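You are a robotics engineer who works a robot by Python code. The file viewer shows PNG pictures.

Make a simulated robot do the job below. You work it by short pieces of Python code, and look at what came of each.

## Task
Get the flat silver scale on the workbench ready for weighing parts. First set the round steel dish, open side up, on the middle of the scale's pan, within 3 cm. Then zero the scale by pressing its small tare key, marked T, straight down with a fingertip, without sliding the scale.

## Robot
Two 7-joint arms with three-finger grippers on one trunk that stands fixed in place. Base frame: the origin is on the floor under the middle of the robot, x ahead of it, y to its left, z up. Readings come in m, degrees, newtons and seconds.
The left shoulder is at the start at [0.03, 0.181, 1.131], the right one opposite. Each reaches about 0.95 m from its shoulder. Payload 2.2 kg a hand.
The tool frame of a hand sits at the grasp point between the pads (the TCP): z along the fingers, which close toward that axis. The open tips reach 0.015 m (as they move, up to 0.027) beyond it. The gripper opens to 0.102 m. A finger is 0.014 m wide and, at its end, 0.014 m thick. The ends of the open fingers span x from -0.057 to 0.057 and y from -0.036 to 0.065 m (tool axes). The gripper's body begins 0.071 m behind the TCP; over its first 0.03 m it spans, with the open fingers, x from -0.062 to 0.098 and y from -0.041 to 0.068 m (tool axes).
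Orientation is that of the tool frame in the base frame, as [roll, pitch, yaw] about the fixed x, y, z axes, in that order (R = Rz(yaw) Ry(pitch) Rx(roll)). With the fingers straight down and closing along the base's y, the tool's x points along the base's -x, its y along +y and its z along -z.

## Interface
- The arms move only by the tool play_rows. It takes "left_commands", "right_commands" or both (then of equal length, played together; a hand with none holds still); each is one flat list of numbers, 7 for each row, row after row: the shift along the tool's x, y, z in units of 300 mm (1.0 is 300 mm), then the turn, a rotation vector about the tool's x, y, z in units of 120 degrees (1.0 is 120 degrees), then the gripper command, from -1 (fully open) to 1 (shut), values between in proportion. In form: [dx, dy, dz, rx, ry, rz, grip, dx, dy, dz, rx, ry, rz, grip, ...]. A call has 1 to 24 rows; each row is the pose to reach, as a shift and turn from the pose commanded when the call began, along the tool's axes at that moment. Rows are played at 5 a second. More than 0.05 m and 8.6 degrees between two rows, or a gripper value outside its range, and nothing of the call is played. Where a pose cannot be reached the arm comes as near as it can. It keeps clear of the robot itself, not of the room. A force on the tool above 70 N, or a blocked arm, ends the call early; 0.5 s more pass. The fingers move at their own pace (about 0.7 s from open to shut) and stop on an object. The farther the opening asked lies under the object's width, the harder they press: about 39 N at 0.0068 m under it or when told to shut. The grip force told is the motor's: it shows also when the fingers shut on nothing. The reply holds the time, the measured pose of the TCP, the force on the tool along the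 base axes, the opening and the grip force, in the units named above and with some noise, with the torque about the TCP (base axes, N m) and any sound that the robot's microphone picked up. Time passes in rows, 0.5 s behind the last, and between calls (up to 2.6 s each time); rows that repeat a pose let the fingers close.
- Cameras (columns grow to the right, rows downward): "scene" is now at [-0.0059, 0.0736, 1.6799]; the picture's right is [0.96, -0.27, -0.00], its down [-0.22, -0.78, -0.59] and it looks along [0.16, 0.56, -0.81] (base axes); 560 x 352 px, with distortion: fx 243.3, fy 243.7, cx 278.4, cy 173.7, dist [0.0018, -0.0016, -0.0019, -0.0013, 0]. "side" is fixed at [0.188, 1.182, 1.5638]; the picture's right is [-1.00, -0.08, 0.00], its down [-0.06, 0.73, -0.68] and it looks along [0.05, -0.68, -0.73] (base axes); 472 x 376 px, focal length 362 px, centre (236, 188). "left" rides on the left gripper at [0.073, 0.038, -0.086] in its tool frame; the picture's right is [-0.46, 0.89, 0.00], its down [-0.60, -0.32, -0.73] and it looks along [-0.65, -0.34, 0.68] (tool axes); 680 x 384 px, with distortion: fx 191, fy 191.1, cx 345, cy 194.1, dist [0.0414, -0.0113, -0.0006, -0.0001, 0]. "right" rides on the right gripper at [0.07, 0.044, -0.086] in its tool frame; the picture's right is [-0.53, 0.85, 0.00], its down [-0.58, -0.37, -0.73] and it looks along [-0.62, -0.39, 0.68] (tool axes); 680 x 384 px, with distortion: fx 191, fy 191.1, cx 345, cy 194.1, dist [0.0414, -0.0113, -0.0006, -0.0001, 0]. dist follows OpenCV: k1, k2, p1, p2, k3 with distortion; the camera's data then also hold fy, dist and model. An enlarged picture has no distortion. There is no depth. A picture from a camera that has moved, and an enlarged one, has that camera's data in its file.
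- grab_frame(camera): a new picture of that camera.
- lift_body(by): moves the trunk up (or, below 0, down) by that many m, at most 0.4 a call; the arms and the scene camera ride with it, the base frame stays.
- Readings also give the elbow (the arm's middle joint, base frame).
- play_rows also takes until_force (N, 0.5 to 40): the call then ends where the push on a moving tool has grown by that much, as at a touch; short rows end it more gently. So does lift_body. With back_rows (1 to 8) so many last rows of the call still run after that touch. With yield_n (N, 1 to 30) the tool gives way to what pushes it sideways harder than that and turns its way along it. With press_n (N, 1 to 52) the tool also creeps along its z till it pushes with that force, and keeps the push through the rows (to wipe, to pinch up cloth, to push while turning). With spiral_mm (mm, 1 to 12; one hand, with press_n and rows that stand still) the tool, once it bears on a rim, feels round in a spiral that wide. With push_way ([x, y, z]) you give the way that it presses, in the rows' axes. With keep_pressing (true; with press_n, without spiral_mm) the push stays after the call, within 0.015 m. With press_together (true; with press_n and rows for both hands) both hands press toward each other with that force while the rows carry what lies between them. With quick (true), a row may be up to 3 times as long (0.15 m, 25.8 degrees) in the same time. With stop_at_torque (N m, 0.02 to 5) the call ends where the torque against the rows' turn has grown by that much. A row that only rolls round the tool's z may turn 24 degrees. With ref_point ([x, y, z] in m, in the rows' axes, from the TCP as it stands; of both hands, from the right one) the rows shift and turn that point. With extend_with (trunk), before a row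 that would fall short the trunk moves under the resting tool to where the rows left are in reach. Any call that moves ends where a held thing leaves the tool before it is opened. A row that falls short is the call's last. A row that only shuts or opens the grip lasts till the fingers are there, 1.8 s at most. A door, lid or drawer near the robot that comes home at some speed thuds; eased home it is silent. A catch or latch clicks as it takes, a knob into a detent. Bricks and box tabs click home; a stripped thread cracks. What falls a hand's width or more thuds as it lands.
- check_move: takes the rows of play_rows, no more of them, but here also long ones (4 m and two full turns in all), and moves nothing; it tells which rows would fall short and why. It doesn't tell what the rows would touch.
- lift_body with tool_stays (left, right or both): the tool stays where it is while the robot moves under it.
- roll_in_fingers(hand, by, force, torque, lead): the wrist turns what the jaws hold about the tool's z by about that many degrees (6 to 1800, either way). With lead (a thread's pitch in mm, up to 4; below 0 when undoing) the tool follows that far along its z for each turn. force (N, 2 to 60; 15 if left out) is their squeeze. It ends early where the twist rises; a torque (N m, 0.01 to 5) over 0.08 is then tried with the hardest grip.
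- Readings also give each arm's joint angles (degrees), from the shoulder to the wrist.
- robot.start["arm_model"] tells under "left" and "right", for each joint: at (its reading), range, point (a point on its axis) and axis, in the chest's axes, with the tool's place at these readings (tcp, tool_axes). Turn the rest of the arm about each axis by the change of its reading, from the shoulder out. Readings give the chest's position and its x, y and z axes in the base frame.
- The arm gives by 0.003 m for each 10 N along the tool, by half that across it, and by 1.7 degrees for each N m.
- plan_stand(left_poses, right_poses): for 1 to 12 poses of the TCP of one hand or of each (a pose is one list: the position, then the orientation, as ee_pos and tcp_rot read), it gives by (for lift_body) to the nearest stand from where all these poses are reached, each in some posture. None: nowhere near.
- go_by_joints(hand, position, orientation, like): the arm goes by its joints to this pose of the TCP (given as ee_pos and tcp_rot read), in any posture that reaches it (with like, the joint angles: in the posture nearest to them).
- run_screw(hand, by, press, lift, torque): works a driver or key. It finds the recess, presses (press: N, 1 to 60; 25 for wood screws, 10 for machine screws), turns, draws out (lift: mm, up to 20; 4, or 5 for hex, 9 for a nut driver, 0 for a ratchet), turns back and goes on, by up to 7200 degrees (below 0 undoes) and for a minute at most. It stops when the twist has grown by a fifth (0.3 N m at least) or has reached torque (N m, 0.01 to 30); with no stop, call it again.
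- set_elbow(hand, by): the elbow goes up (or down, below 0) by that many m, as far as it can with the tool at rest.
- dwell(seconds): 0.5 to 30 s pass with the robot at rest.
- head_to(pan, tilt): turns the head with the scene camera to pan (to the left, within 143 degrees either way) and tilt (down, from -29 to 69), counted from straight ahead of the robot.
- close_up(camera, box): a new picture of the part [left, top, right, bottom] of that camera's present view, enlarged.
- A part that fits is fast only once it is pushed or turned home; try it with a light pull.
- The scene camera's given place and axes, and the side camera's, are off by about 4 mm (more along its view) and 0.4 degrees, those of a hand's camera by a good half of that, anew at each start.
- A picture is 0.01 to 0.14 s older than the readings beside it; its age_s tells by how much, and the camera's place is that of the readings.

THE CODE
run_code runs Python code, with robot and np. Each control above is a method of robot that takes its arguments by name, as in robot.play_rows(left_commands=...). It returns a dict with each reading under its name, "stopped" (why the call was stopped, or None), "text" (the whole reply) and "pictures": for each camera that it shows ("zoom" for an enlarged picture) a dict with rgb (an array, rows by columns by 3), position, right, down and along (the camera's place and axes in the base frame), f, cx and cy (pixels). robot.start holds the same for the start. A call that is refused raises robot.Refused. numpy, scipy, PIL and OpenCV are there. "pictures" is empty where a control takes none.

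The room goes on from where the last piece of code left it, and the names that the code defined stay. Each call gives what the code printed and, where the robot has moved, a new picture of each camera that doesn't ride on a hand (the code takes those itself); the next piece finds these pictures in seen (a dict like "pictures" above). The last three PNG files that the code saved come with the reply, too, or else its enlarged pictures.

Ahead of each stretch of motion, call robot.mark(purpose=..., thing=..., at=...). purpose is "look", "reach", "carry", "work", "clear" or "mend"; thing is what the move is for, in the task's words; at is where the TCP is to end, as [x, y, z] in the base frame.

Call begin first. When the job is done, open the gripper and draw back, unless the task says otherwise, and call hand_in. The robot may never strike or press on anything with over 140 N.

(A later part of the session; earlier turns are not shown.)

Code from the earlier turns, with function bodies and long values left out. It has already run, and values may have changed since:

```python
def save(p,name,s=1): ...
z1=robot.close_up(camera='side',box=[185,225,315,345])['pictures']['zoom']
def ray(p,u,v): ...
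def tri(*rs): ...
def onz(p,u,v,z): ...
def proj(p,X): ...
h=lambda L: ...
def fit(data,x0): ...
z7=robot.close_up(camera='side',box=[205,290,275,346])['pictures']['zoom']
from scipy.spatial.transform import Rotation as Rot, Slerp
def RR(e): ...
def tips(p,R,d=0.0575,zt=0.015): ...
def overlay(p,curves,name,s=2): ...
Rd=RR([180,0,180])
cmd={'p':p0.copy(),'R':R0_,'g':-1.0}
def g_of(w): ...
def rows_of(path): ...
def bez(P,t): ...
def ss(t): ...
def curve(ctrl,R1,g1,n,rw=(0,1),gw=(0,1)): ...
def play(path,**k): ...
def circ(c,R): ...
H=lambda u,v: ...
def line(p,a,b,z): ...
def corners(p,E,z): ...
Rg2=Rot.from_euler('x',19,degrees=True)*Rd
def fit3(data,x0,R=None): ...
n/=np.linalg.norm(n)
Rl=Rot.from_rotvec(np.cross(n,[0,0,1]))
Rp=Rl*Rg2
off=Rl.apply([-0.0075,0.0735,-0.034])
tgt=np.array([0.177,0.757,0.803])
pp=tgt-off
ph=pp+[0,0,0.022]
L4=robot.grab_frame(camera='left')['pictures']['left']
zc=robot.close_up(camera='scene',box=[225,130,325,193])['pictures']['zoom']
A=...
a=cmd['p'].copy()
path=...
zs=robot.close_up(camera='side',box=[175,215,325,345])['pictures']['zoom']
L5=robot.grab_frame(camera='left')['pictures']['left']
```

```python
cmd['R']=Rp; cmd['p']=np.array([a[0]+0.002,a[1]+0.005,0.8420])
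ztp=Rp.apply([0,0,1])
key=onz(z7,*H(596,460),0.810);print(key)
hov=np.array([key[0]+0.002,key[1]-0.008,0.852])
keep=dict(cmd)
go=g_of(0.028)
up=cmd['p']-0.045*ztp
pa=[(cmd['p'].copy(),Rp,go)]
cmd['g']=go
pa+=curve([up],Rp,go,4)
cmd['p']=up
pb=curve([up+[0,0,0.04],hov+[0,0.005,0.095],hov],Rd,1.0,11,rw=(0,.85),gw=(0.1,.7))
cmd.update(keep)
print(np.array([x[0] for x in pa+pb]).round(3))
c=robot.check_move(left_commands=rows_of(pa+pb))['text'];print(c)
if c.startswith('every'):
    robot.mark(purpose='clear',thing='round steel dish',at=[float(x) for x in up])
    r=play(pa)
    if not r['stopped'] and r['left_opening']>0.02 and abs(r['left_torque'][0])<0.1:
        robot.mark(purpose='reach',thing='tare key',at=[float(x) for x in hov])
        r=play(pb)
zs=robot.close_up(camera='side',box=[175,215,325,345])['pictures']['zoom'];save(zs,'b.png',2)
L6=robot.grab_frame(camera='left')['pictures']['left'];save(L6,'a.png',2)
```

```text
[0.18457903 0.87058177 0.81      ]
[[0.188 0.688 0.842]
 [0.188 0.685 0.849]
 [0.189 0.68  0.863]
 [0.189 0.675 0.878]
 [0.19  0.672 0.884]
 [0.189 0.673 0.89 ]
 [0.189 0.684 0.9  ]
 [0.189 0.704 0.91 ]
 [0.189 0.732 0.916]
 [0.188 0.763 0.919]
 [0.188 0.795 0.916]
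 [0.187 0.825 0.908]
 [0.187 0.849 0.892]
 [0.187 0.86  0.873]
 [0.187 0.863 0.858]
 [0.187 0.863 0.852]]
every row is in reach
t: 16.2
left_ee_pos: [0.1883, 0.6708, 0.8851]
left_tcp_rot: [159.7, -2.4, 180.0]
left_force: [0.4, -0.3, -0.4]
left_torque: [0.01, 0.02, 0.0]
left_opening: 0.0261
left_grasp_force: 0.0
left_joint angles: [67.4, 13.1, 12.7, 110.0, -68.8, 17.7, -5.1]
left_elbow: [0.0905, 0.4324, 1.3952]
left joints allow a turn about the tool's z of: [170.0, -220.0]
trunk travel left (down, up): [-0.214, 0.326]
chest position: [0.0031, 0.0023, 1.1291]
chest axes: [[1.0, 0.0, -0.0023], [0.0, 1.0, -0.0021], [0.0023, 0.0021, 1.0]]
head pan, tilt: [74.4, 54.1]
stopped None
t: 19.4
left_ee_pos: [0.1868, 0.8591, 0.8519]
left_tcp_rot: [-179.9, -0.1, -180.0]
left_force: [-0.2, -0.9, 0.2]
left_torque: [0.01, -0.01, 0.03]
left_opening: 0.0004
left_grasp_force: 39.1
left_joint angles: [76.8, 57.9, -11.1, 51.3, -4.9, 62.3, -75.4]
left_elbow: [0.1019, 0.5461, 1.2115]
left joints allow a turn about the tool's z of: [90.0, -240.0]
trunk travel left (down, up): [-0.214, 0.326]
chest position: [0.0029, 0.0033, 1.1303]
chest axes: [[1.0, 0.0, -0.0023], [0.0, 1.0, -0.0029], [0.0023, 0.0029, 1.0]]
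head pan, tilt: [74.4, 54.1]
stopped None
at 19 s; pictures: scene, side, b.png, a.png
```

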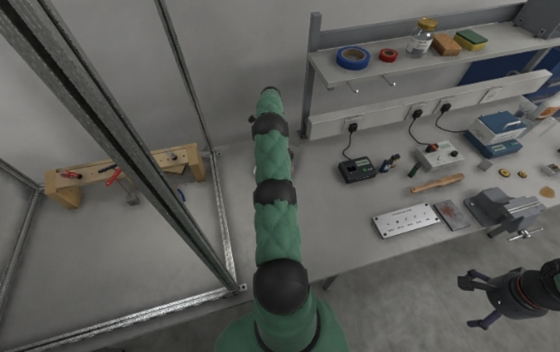

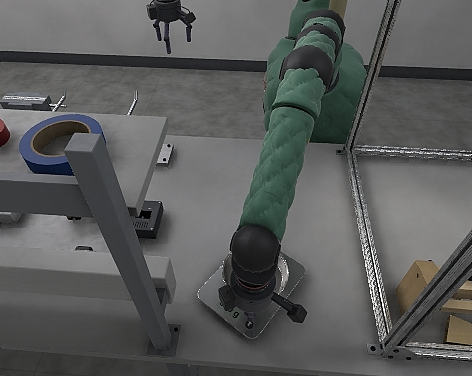

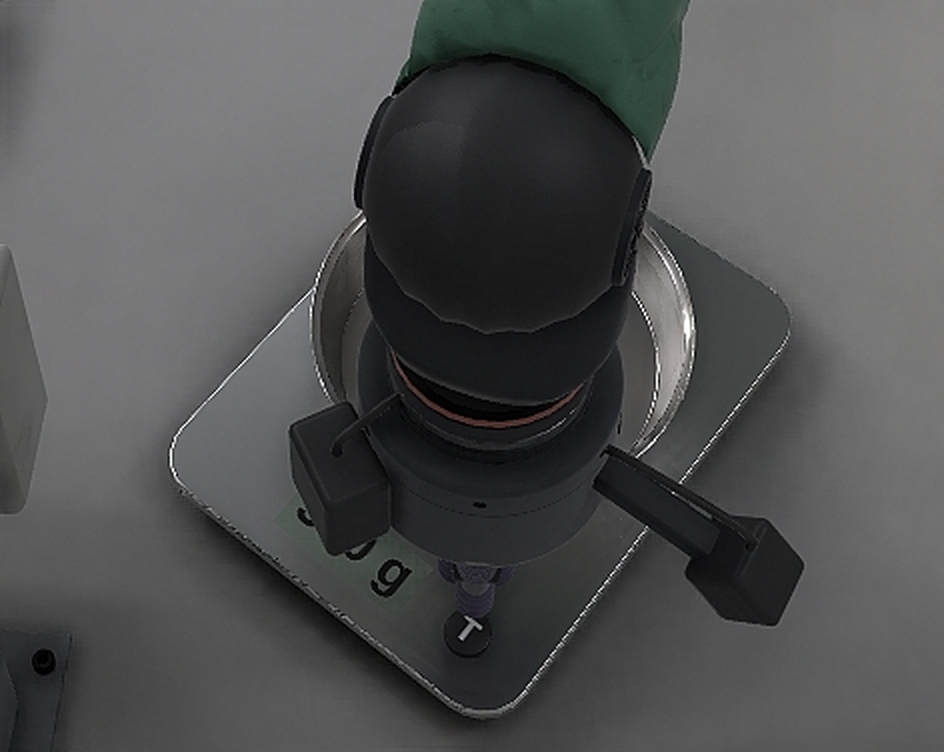

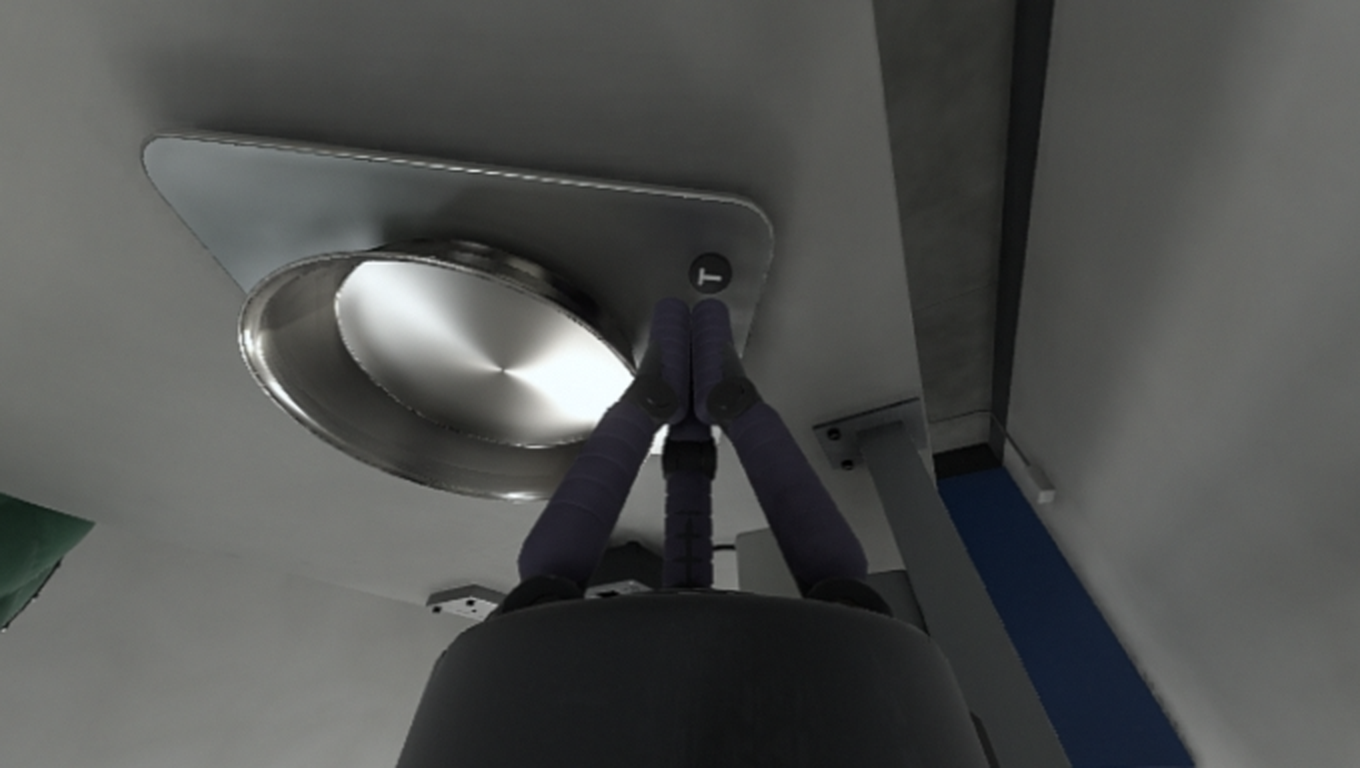

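```python
zk=robot.close_up(camera='side',box=[222,295,282,343])['pictures']['zoom']
lk=robot.close_up(camera='left',box=[297,115,403,175])['pictures']['zoom']
pm=np.array(r['left_ee_pos']);Rm=RR(r['left_tcp_rot'])
K,e=tri(ray(z7,*H(596,460)),ray(L6,*H(710.5,274.5)));print(K,e)
cv=tips(pm,Rm,0.0081,0.018)+[circ(K,0.009)]
overlay(zk,cv,'a.png');overlay(lk,cv,'b.png')
```

```text
[0.18442054 0.86920099 0.80550374] [np.float64(0.00046200373288725127), np.float64(0.00046200373288746643)]
at 19 s; pictures: a.png, b.png
```

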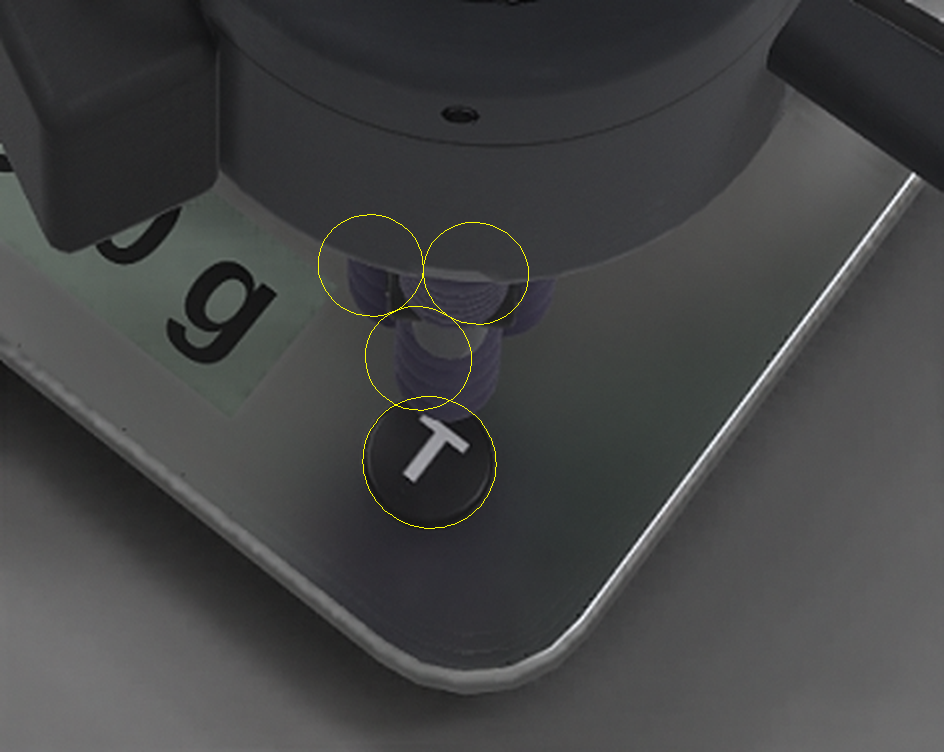

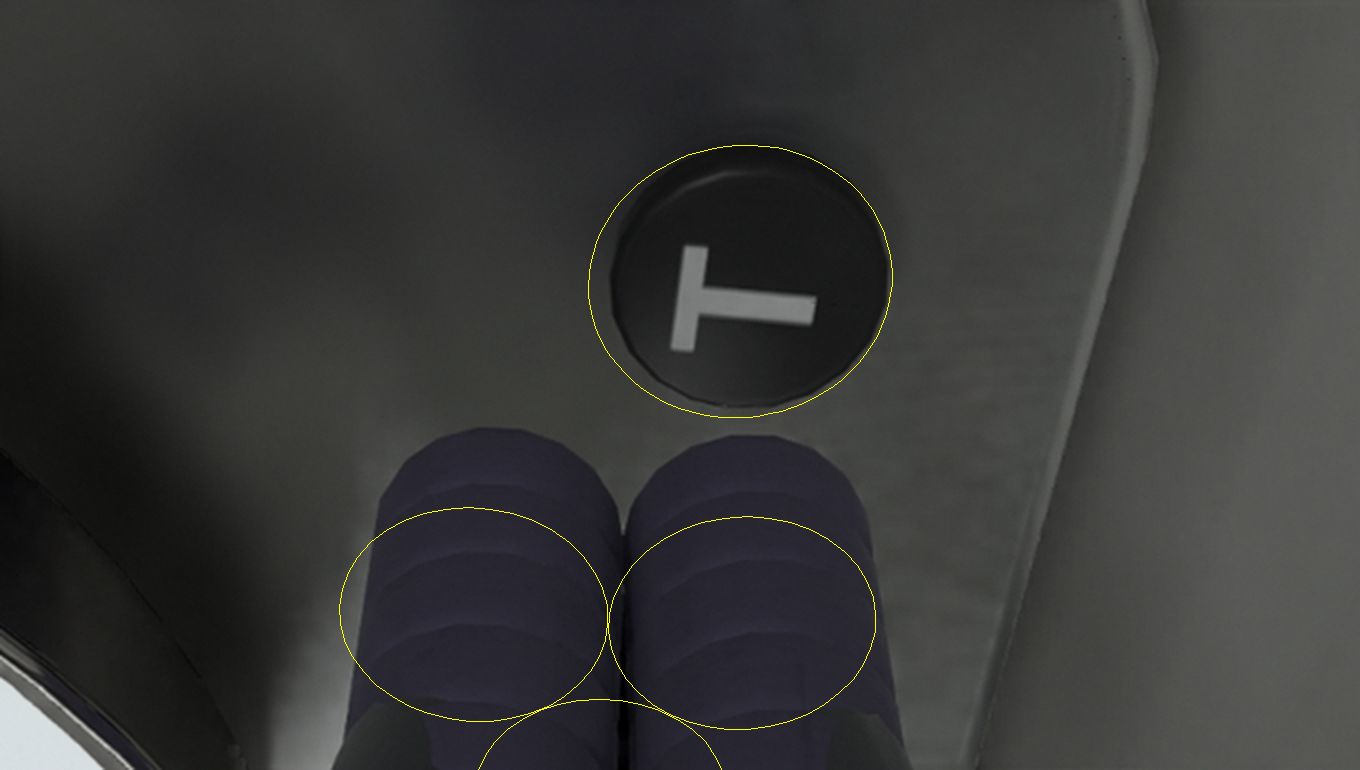

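```python
T,e1=tri(ray(zk,*H(448,371)),ray(lk,*H(748,532)))
K,e2=tri(ray(zk,*H(429,461)),ray(lk,*H(750,285)))
print(T,e1,K,e2,K-T,T-pm,cmd['p'])
print('dish',tri(ray(zs,*H(499,359)),ray(L6,*H(503,371))))
```

```text
[0.18262891 0.86893559 0.83266131] [np.float64(0.0007723400792969932), np.float64(0.000772340079297104)] [0.18441645 0.869622   0.80602769] [np.float64(0.000306492073078835), np.float64(0.0003064920730791453)] [ 0.00178754  0.00068641 -0.02663362] [-0.00417109  0.00983559 -0.01923869] [0.18657903 0.86258177 0.852     ]
dish (array([0.18007322, 0.76284638, 0.81161511]), [np.float64(0.00318632167937351), np.float64(0.003186321679373426)])
at 19 s; pictures: none, as the robot has not moved
```

```python
b=cmd['p']+[0.0015,0.0008,0]
path=[(b+[0,0,-d],Rd,1.) for d in (0.005,0.010,0.014)]+[(b+[0,0,-0.014-0.0014*i],Rd,1.) for i in range(1,15)]
end=path[-1][0]
path+=[(end+[0,0,d],Rd,1.) for d in (0.008,0.02,0.032)]
robot.mark(purpose='work',thing='tare key',at=[float(x) for x in b+[0,0,-0.024]])
r=play(path,until_force=5.0,back_rows=3)
zs=robot.close_up(camera='side',box=[175,215,325,345])['pictures']['zoom'];save(zs,'b.png',2)
L7=robot.grab_frame(camera='left')['pictures']['left'];save(L7,'a.png',2)
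```

```text
t: 24.5
left_ee_pos: [0.1868, 0.8618, 0.854]
left_tcp_rot: [-179.9, -0.1, -180.0]
left_force: [-0.1, -1.4, 0.0]
left_torque: [0.02, 0.03, -0.01]
left_opening: 0.0004
left_grasp_force: 39.0
left_joint angles: [76.7, 57.7, -10.7, 50.4, -4.9, 62.9, -75.3]
left_elbow: [0.102, 0.5425, 1.212]
left joints allow a turn about the tool's z of: [90.0, -240.0]
a touch in row 17; it went on from row 18
trunk travel left (down, up): [-0.214, 0.326]
chest position: [0.0029, 0.0033, 1.1303]
chest axes: [[1.0, 0.0, -0.0023], [0.0, 1.0, -0.0029], [0.0023, 0.0029, 1.0]]
head pan, tilt: [74.4, 54.1]
heard: click
stopped None
at 25 s; pictures: scene, side, b.png, a.png
```

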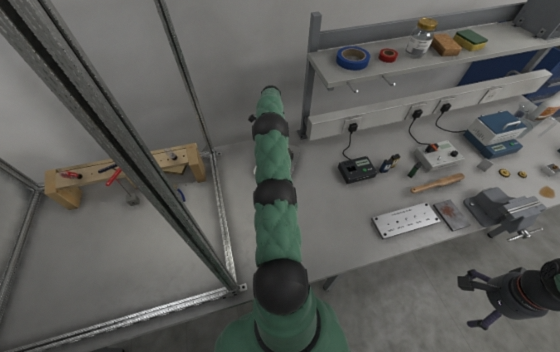

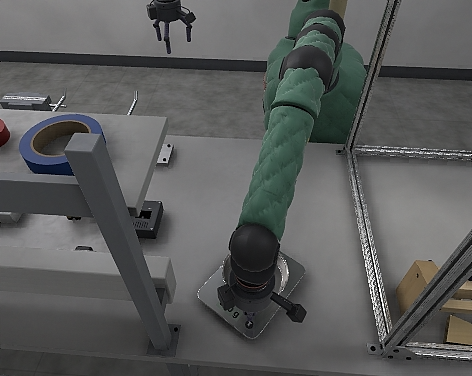

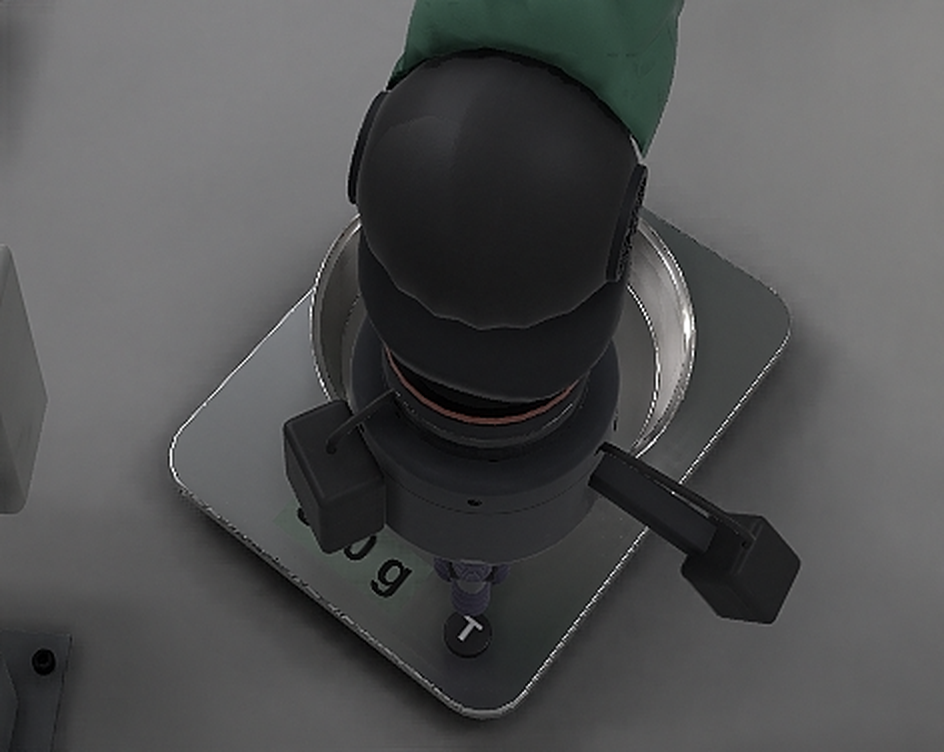

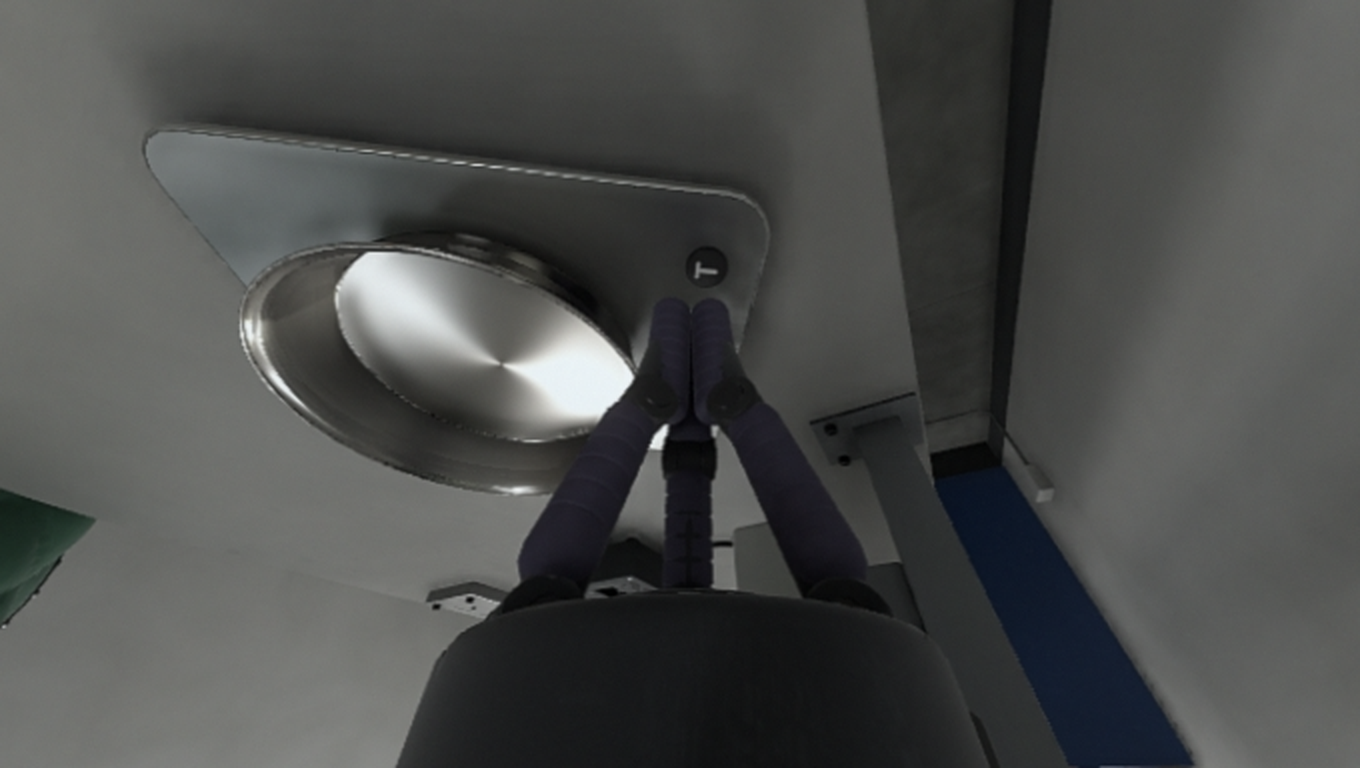

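```python
q=robot.close_up(camera='side',box=[205,285,275,341]);print(q['text']);save(q['pictures']['zoom'],'a.png',2)
```

```text
6.72 times; it has an f, cx and cy of its own
at 25 s; pictures: a.png
```

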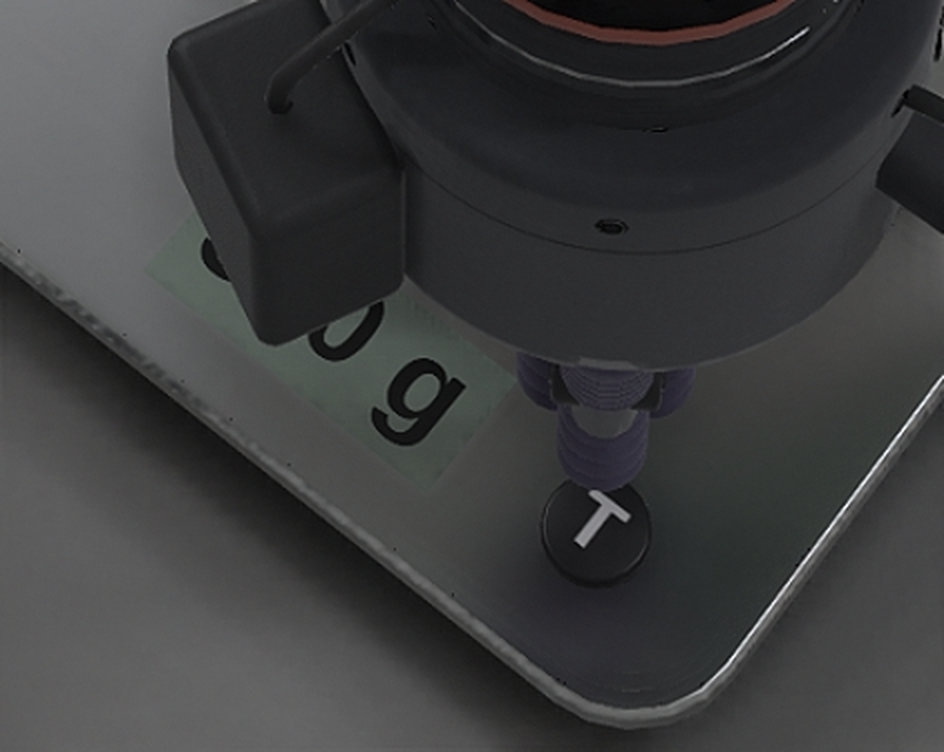

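```python
d=robot.dwell(seconds=1.0);print(d['t'],d['left_ee_pos'],[l for l in d['text'].split('\n') if 'heard' in l])
q=robot.close_up(camera='side',box=[205,285,275,341]);save(q['pictures']['zoom'],'a.png',2)
```

```text
25.5 [0.1869, 0.8619, 0.8545] []
at 26 s; pictures: scene, side, a.png
```

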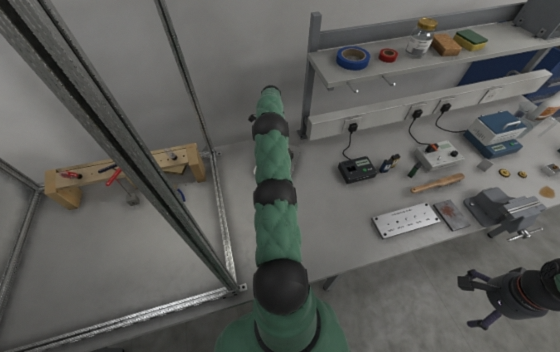

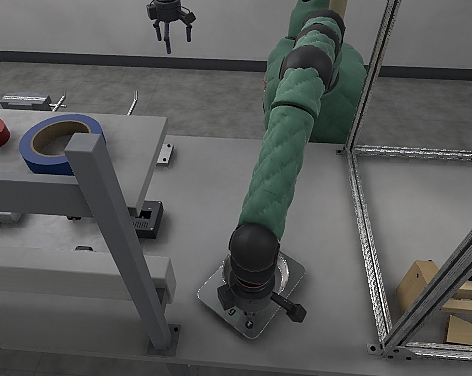

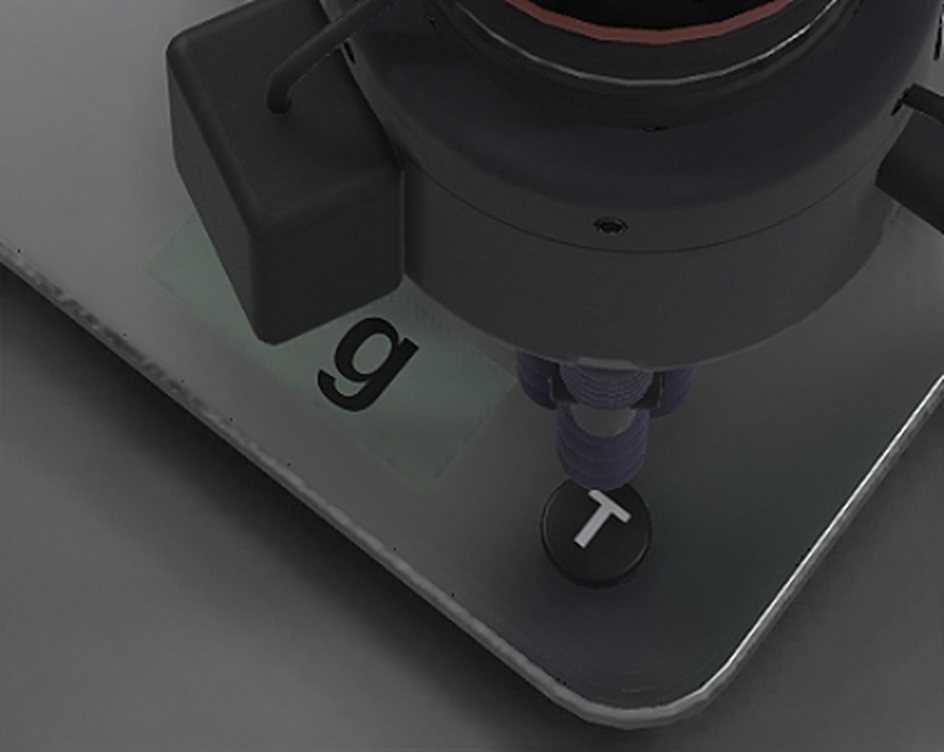

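```python
cmd['p']=np.array([b[0],b[1],0.8545])
fin=np.array([0.19,0.62,1.0])
path=curve([cmd['p']+[0,0,0.12],fin],Rd,-1.0,11,gw=(0.35,0.9))
c=robot.check_move(left_commands=rows_of(path))['text'];print(c)
if c.startswith('every'):
    robot.mark(purpose='clear',thing='scale',at=[float(x) for x in fin])
    r=play(path)
zf=robot.close_up(camera='side',box=[185,225,315,345])['pictures']['zoom']
Cs=corners(z1,[[(228,42),(77,203)],[(82,237),(226,353)],[(263,346),(406,160)],[(402,129),(260,38)]],.804)
C3=np.c_[Cs,np.full(4,.804)]
overlay(zf,[np.r_[C3,C3[:1]],circ(C3.mean(0)+[0,0,.003],0.03)],'a.png');print(C3.mean(0))
```

```text
every row is in reach
t: 28.2
left_ee_pos: [0.1892, 0.6166, 1.0006]
left_tcp_rot: [180.0, 0.3, -180.0]
left_force: [0.8, 0.7, 0.1]
left_torque: [0.01, 0.0, 0.0]
left_opening: 0.0996
left_grasp_force: 0.0
left_joint angles: [67.3, 6.3, -0.3, 111.1, -10.4, 44.5, -61.1]
left_elbow: [0.0615, 0.3766, 1.4516]
left joints allow a turn about the tool's z of: [110.0, -230.0]
trunk travel left (down, up): [-0.214, 0.326]
chest position: [0.0032, 0.0026, 1.1288]
chest axes: [[1.0, 0.0, -0.0022], [0.0, 1.0, -0.0019], [0.0022, 0.0019, 1.0]]
head pan, tilt: [74.4, 54.1]
stopped None
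[0.1816151  0.76923836 0.804     ]
at 28 s; pictures: scene, side, a.png
```

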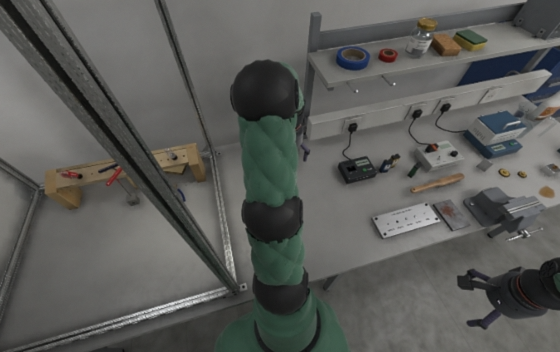

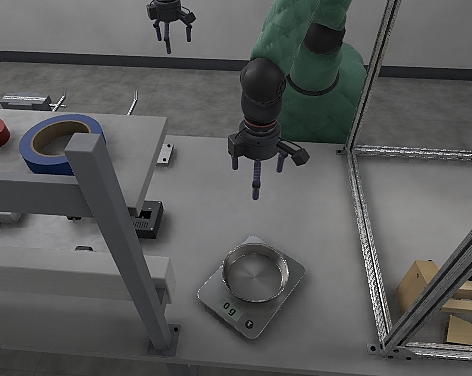

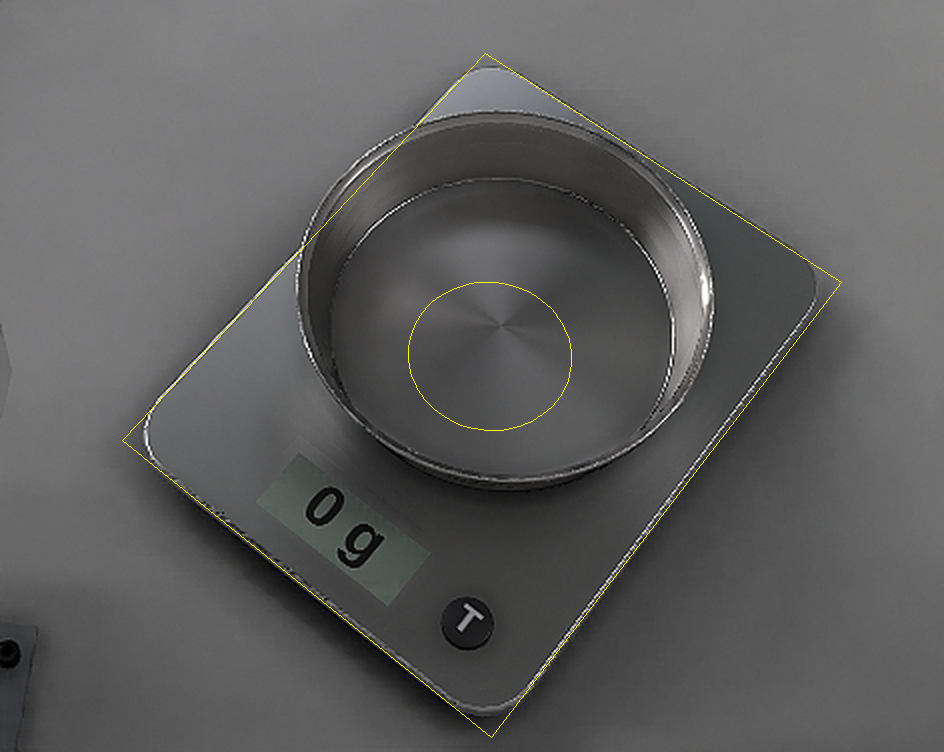

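Request:
hand_in()

```text
Handed in.
```

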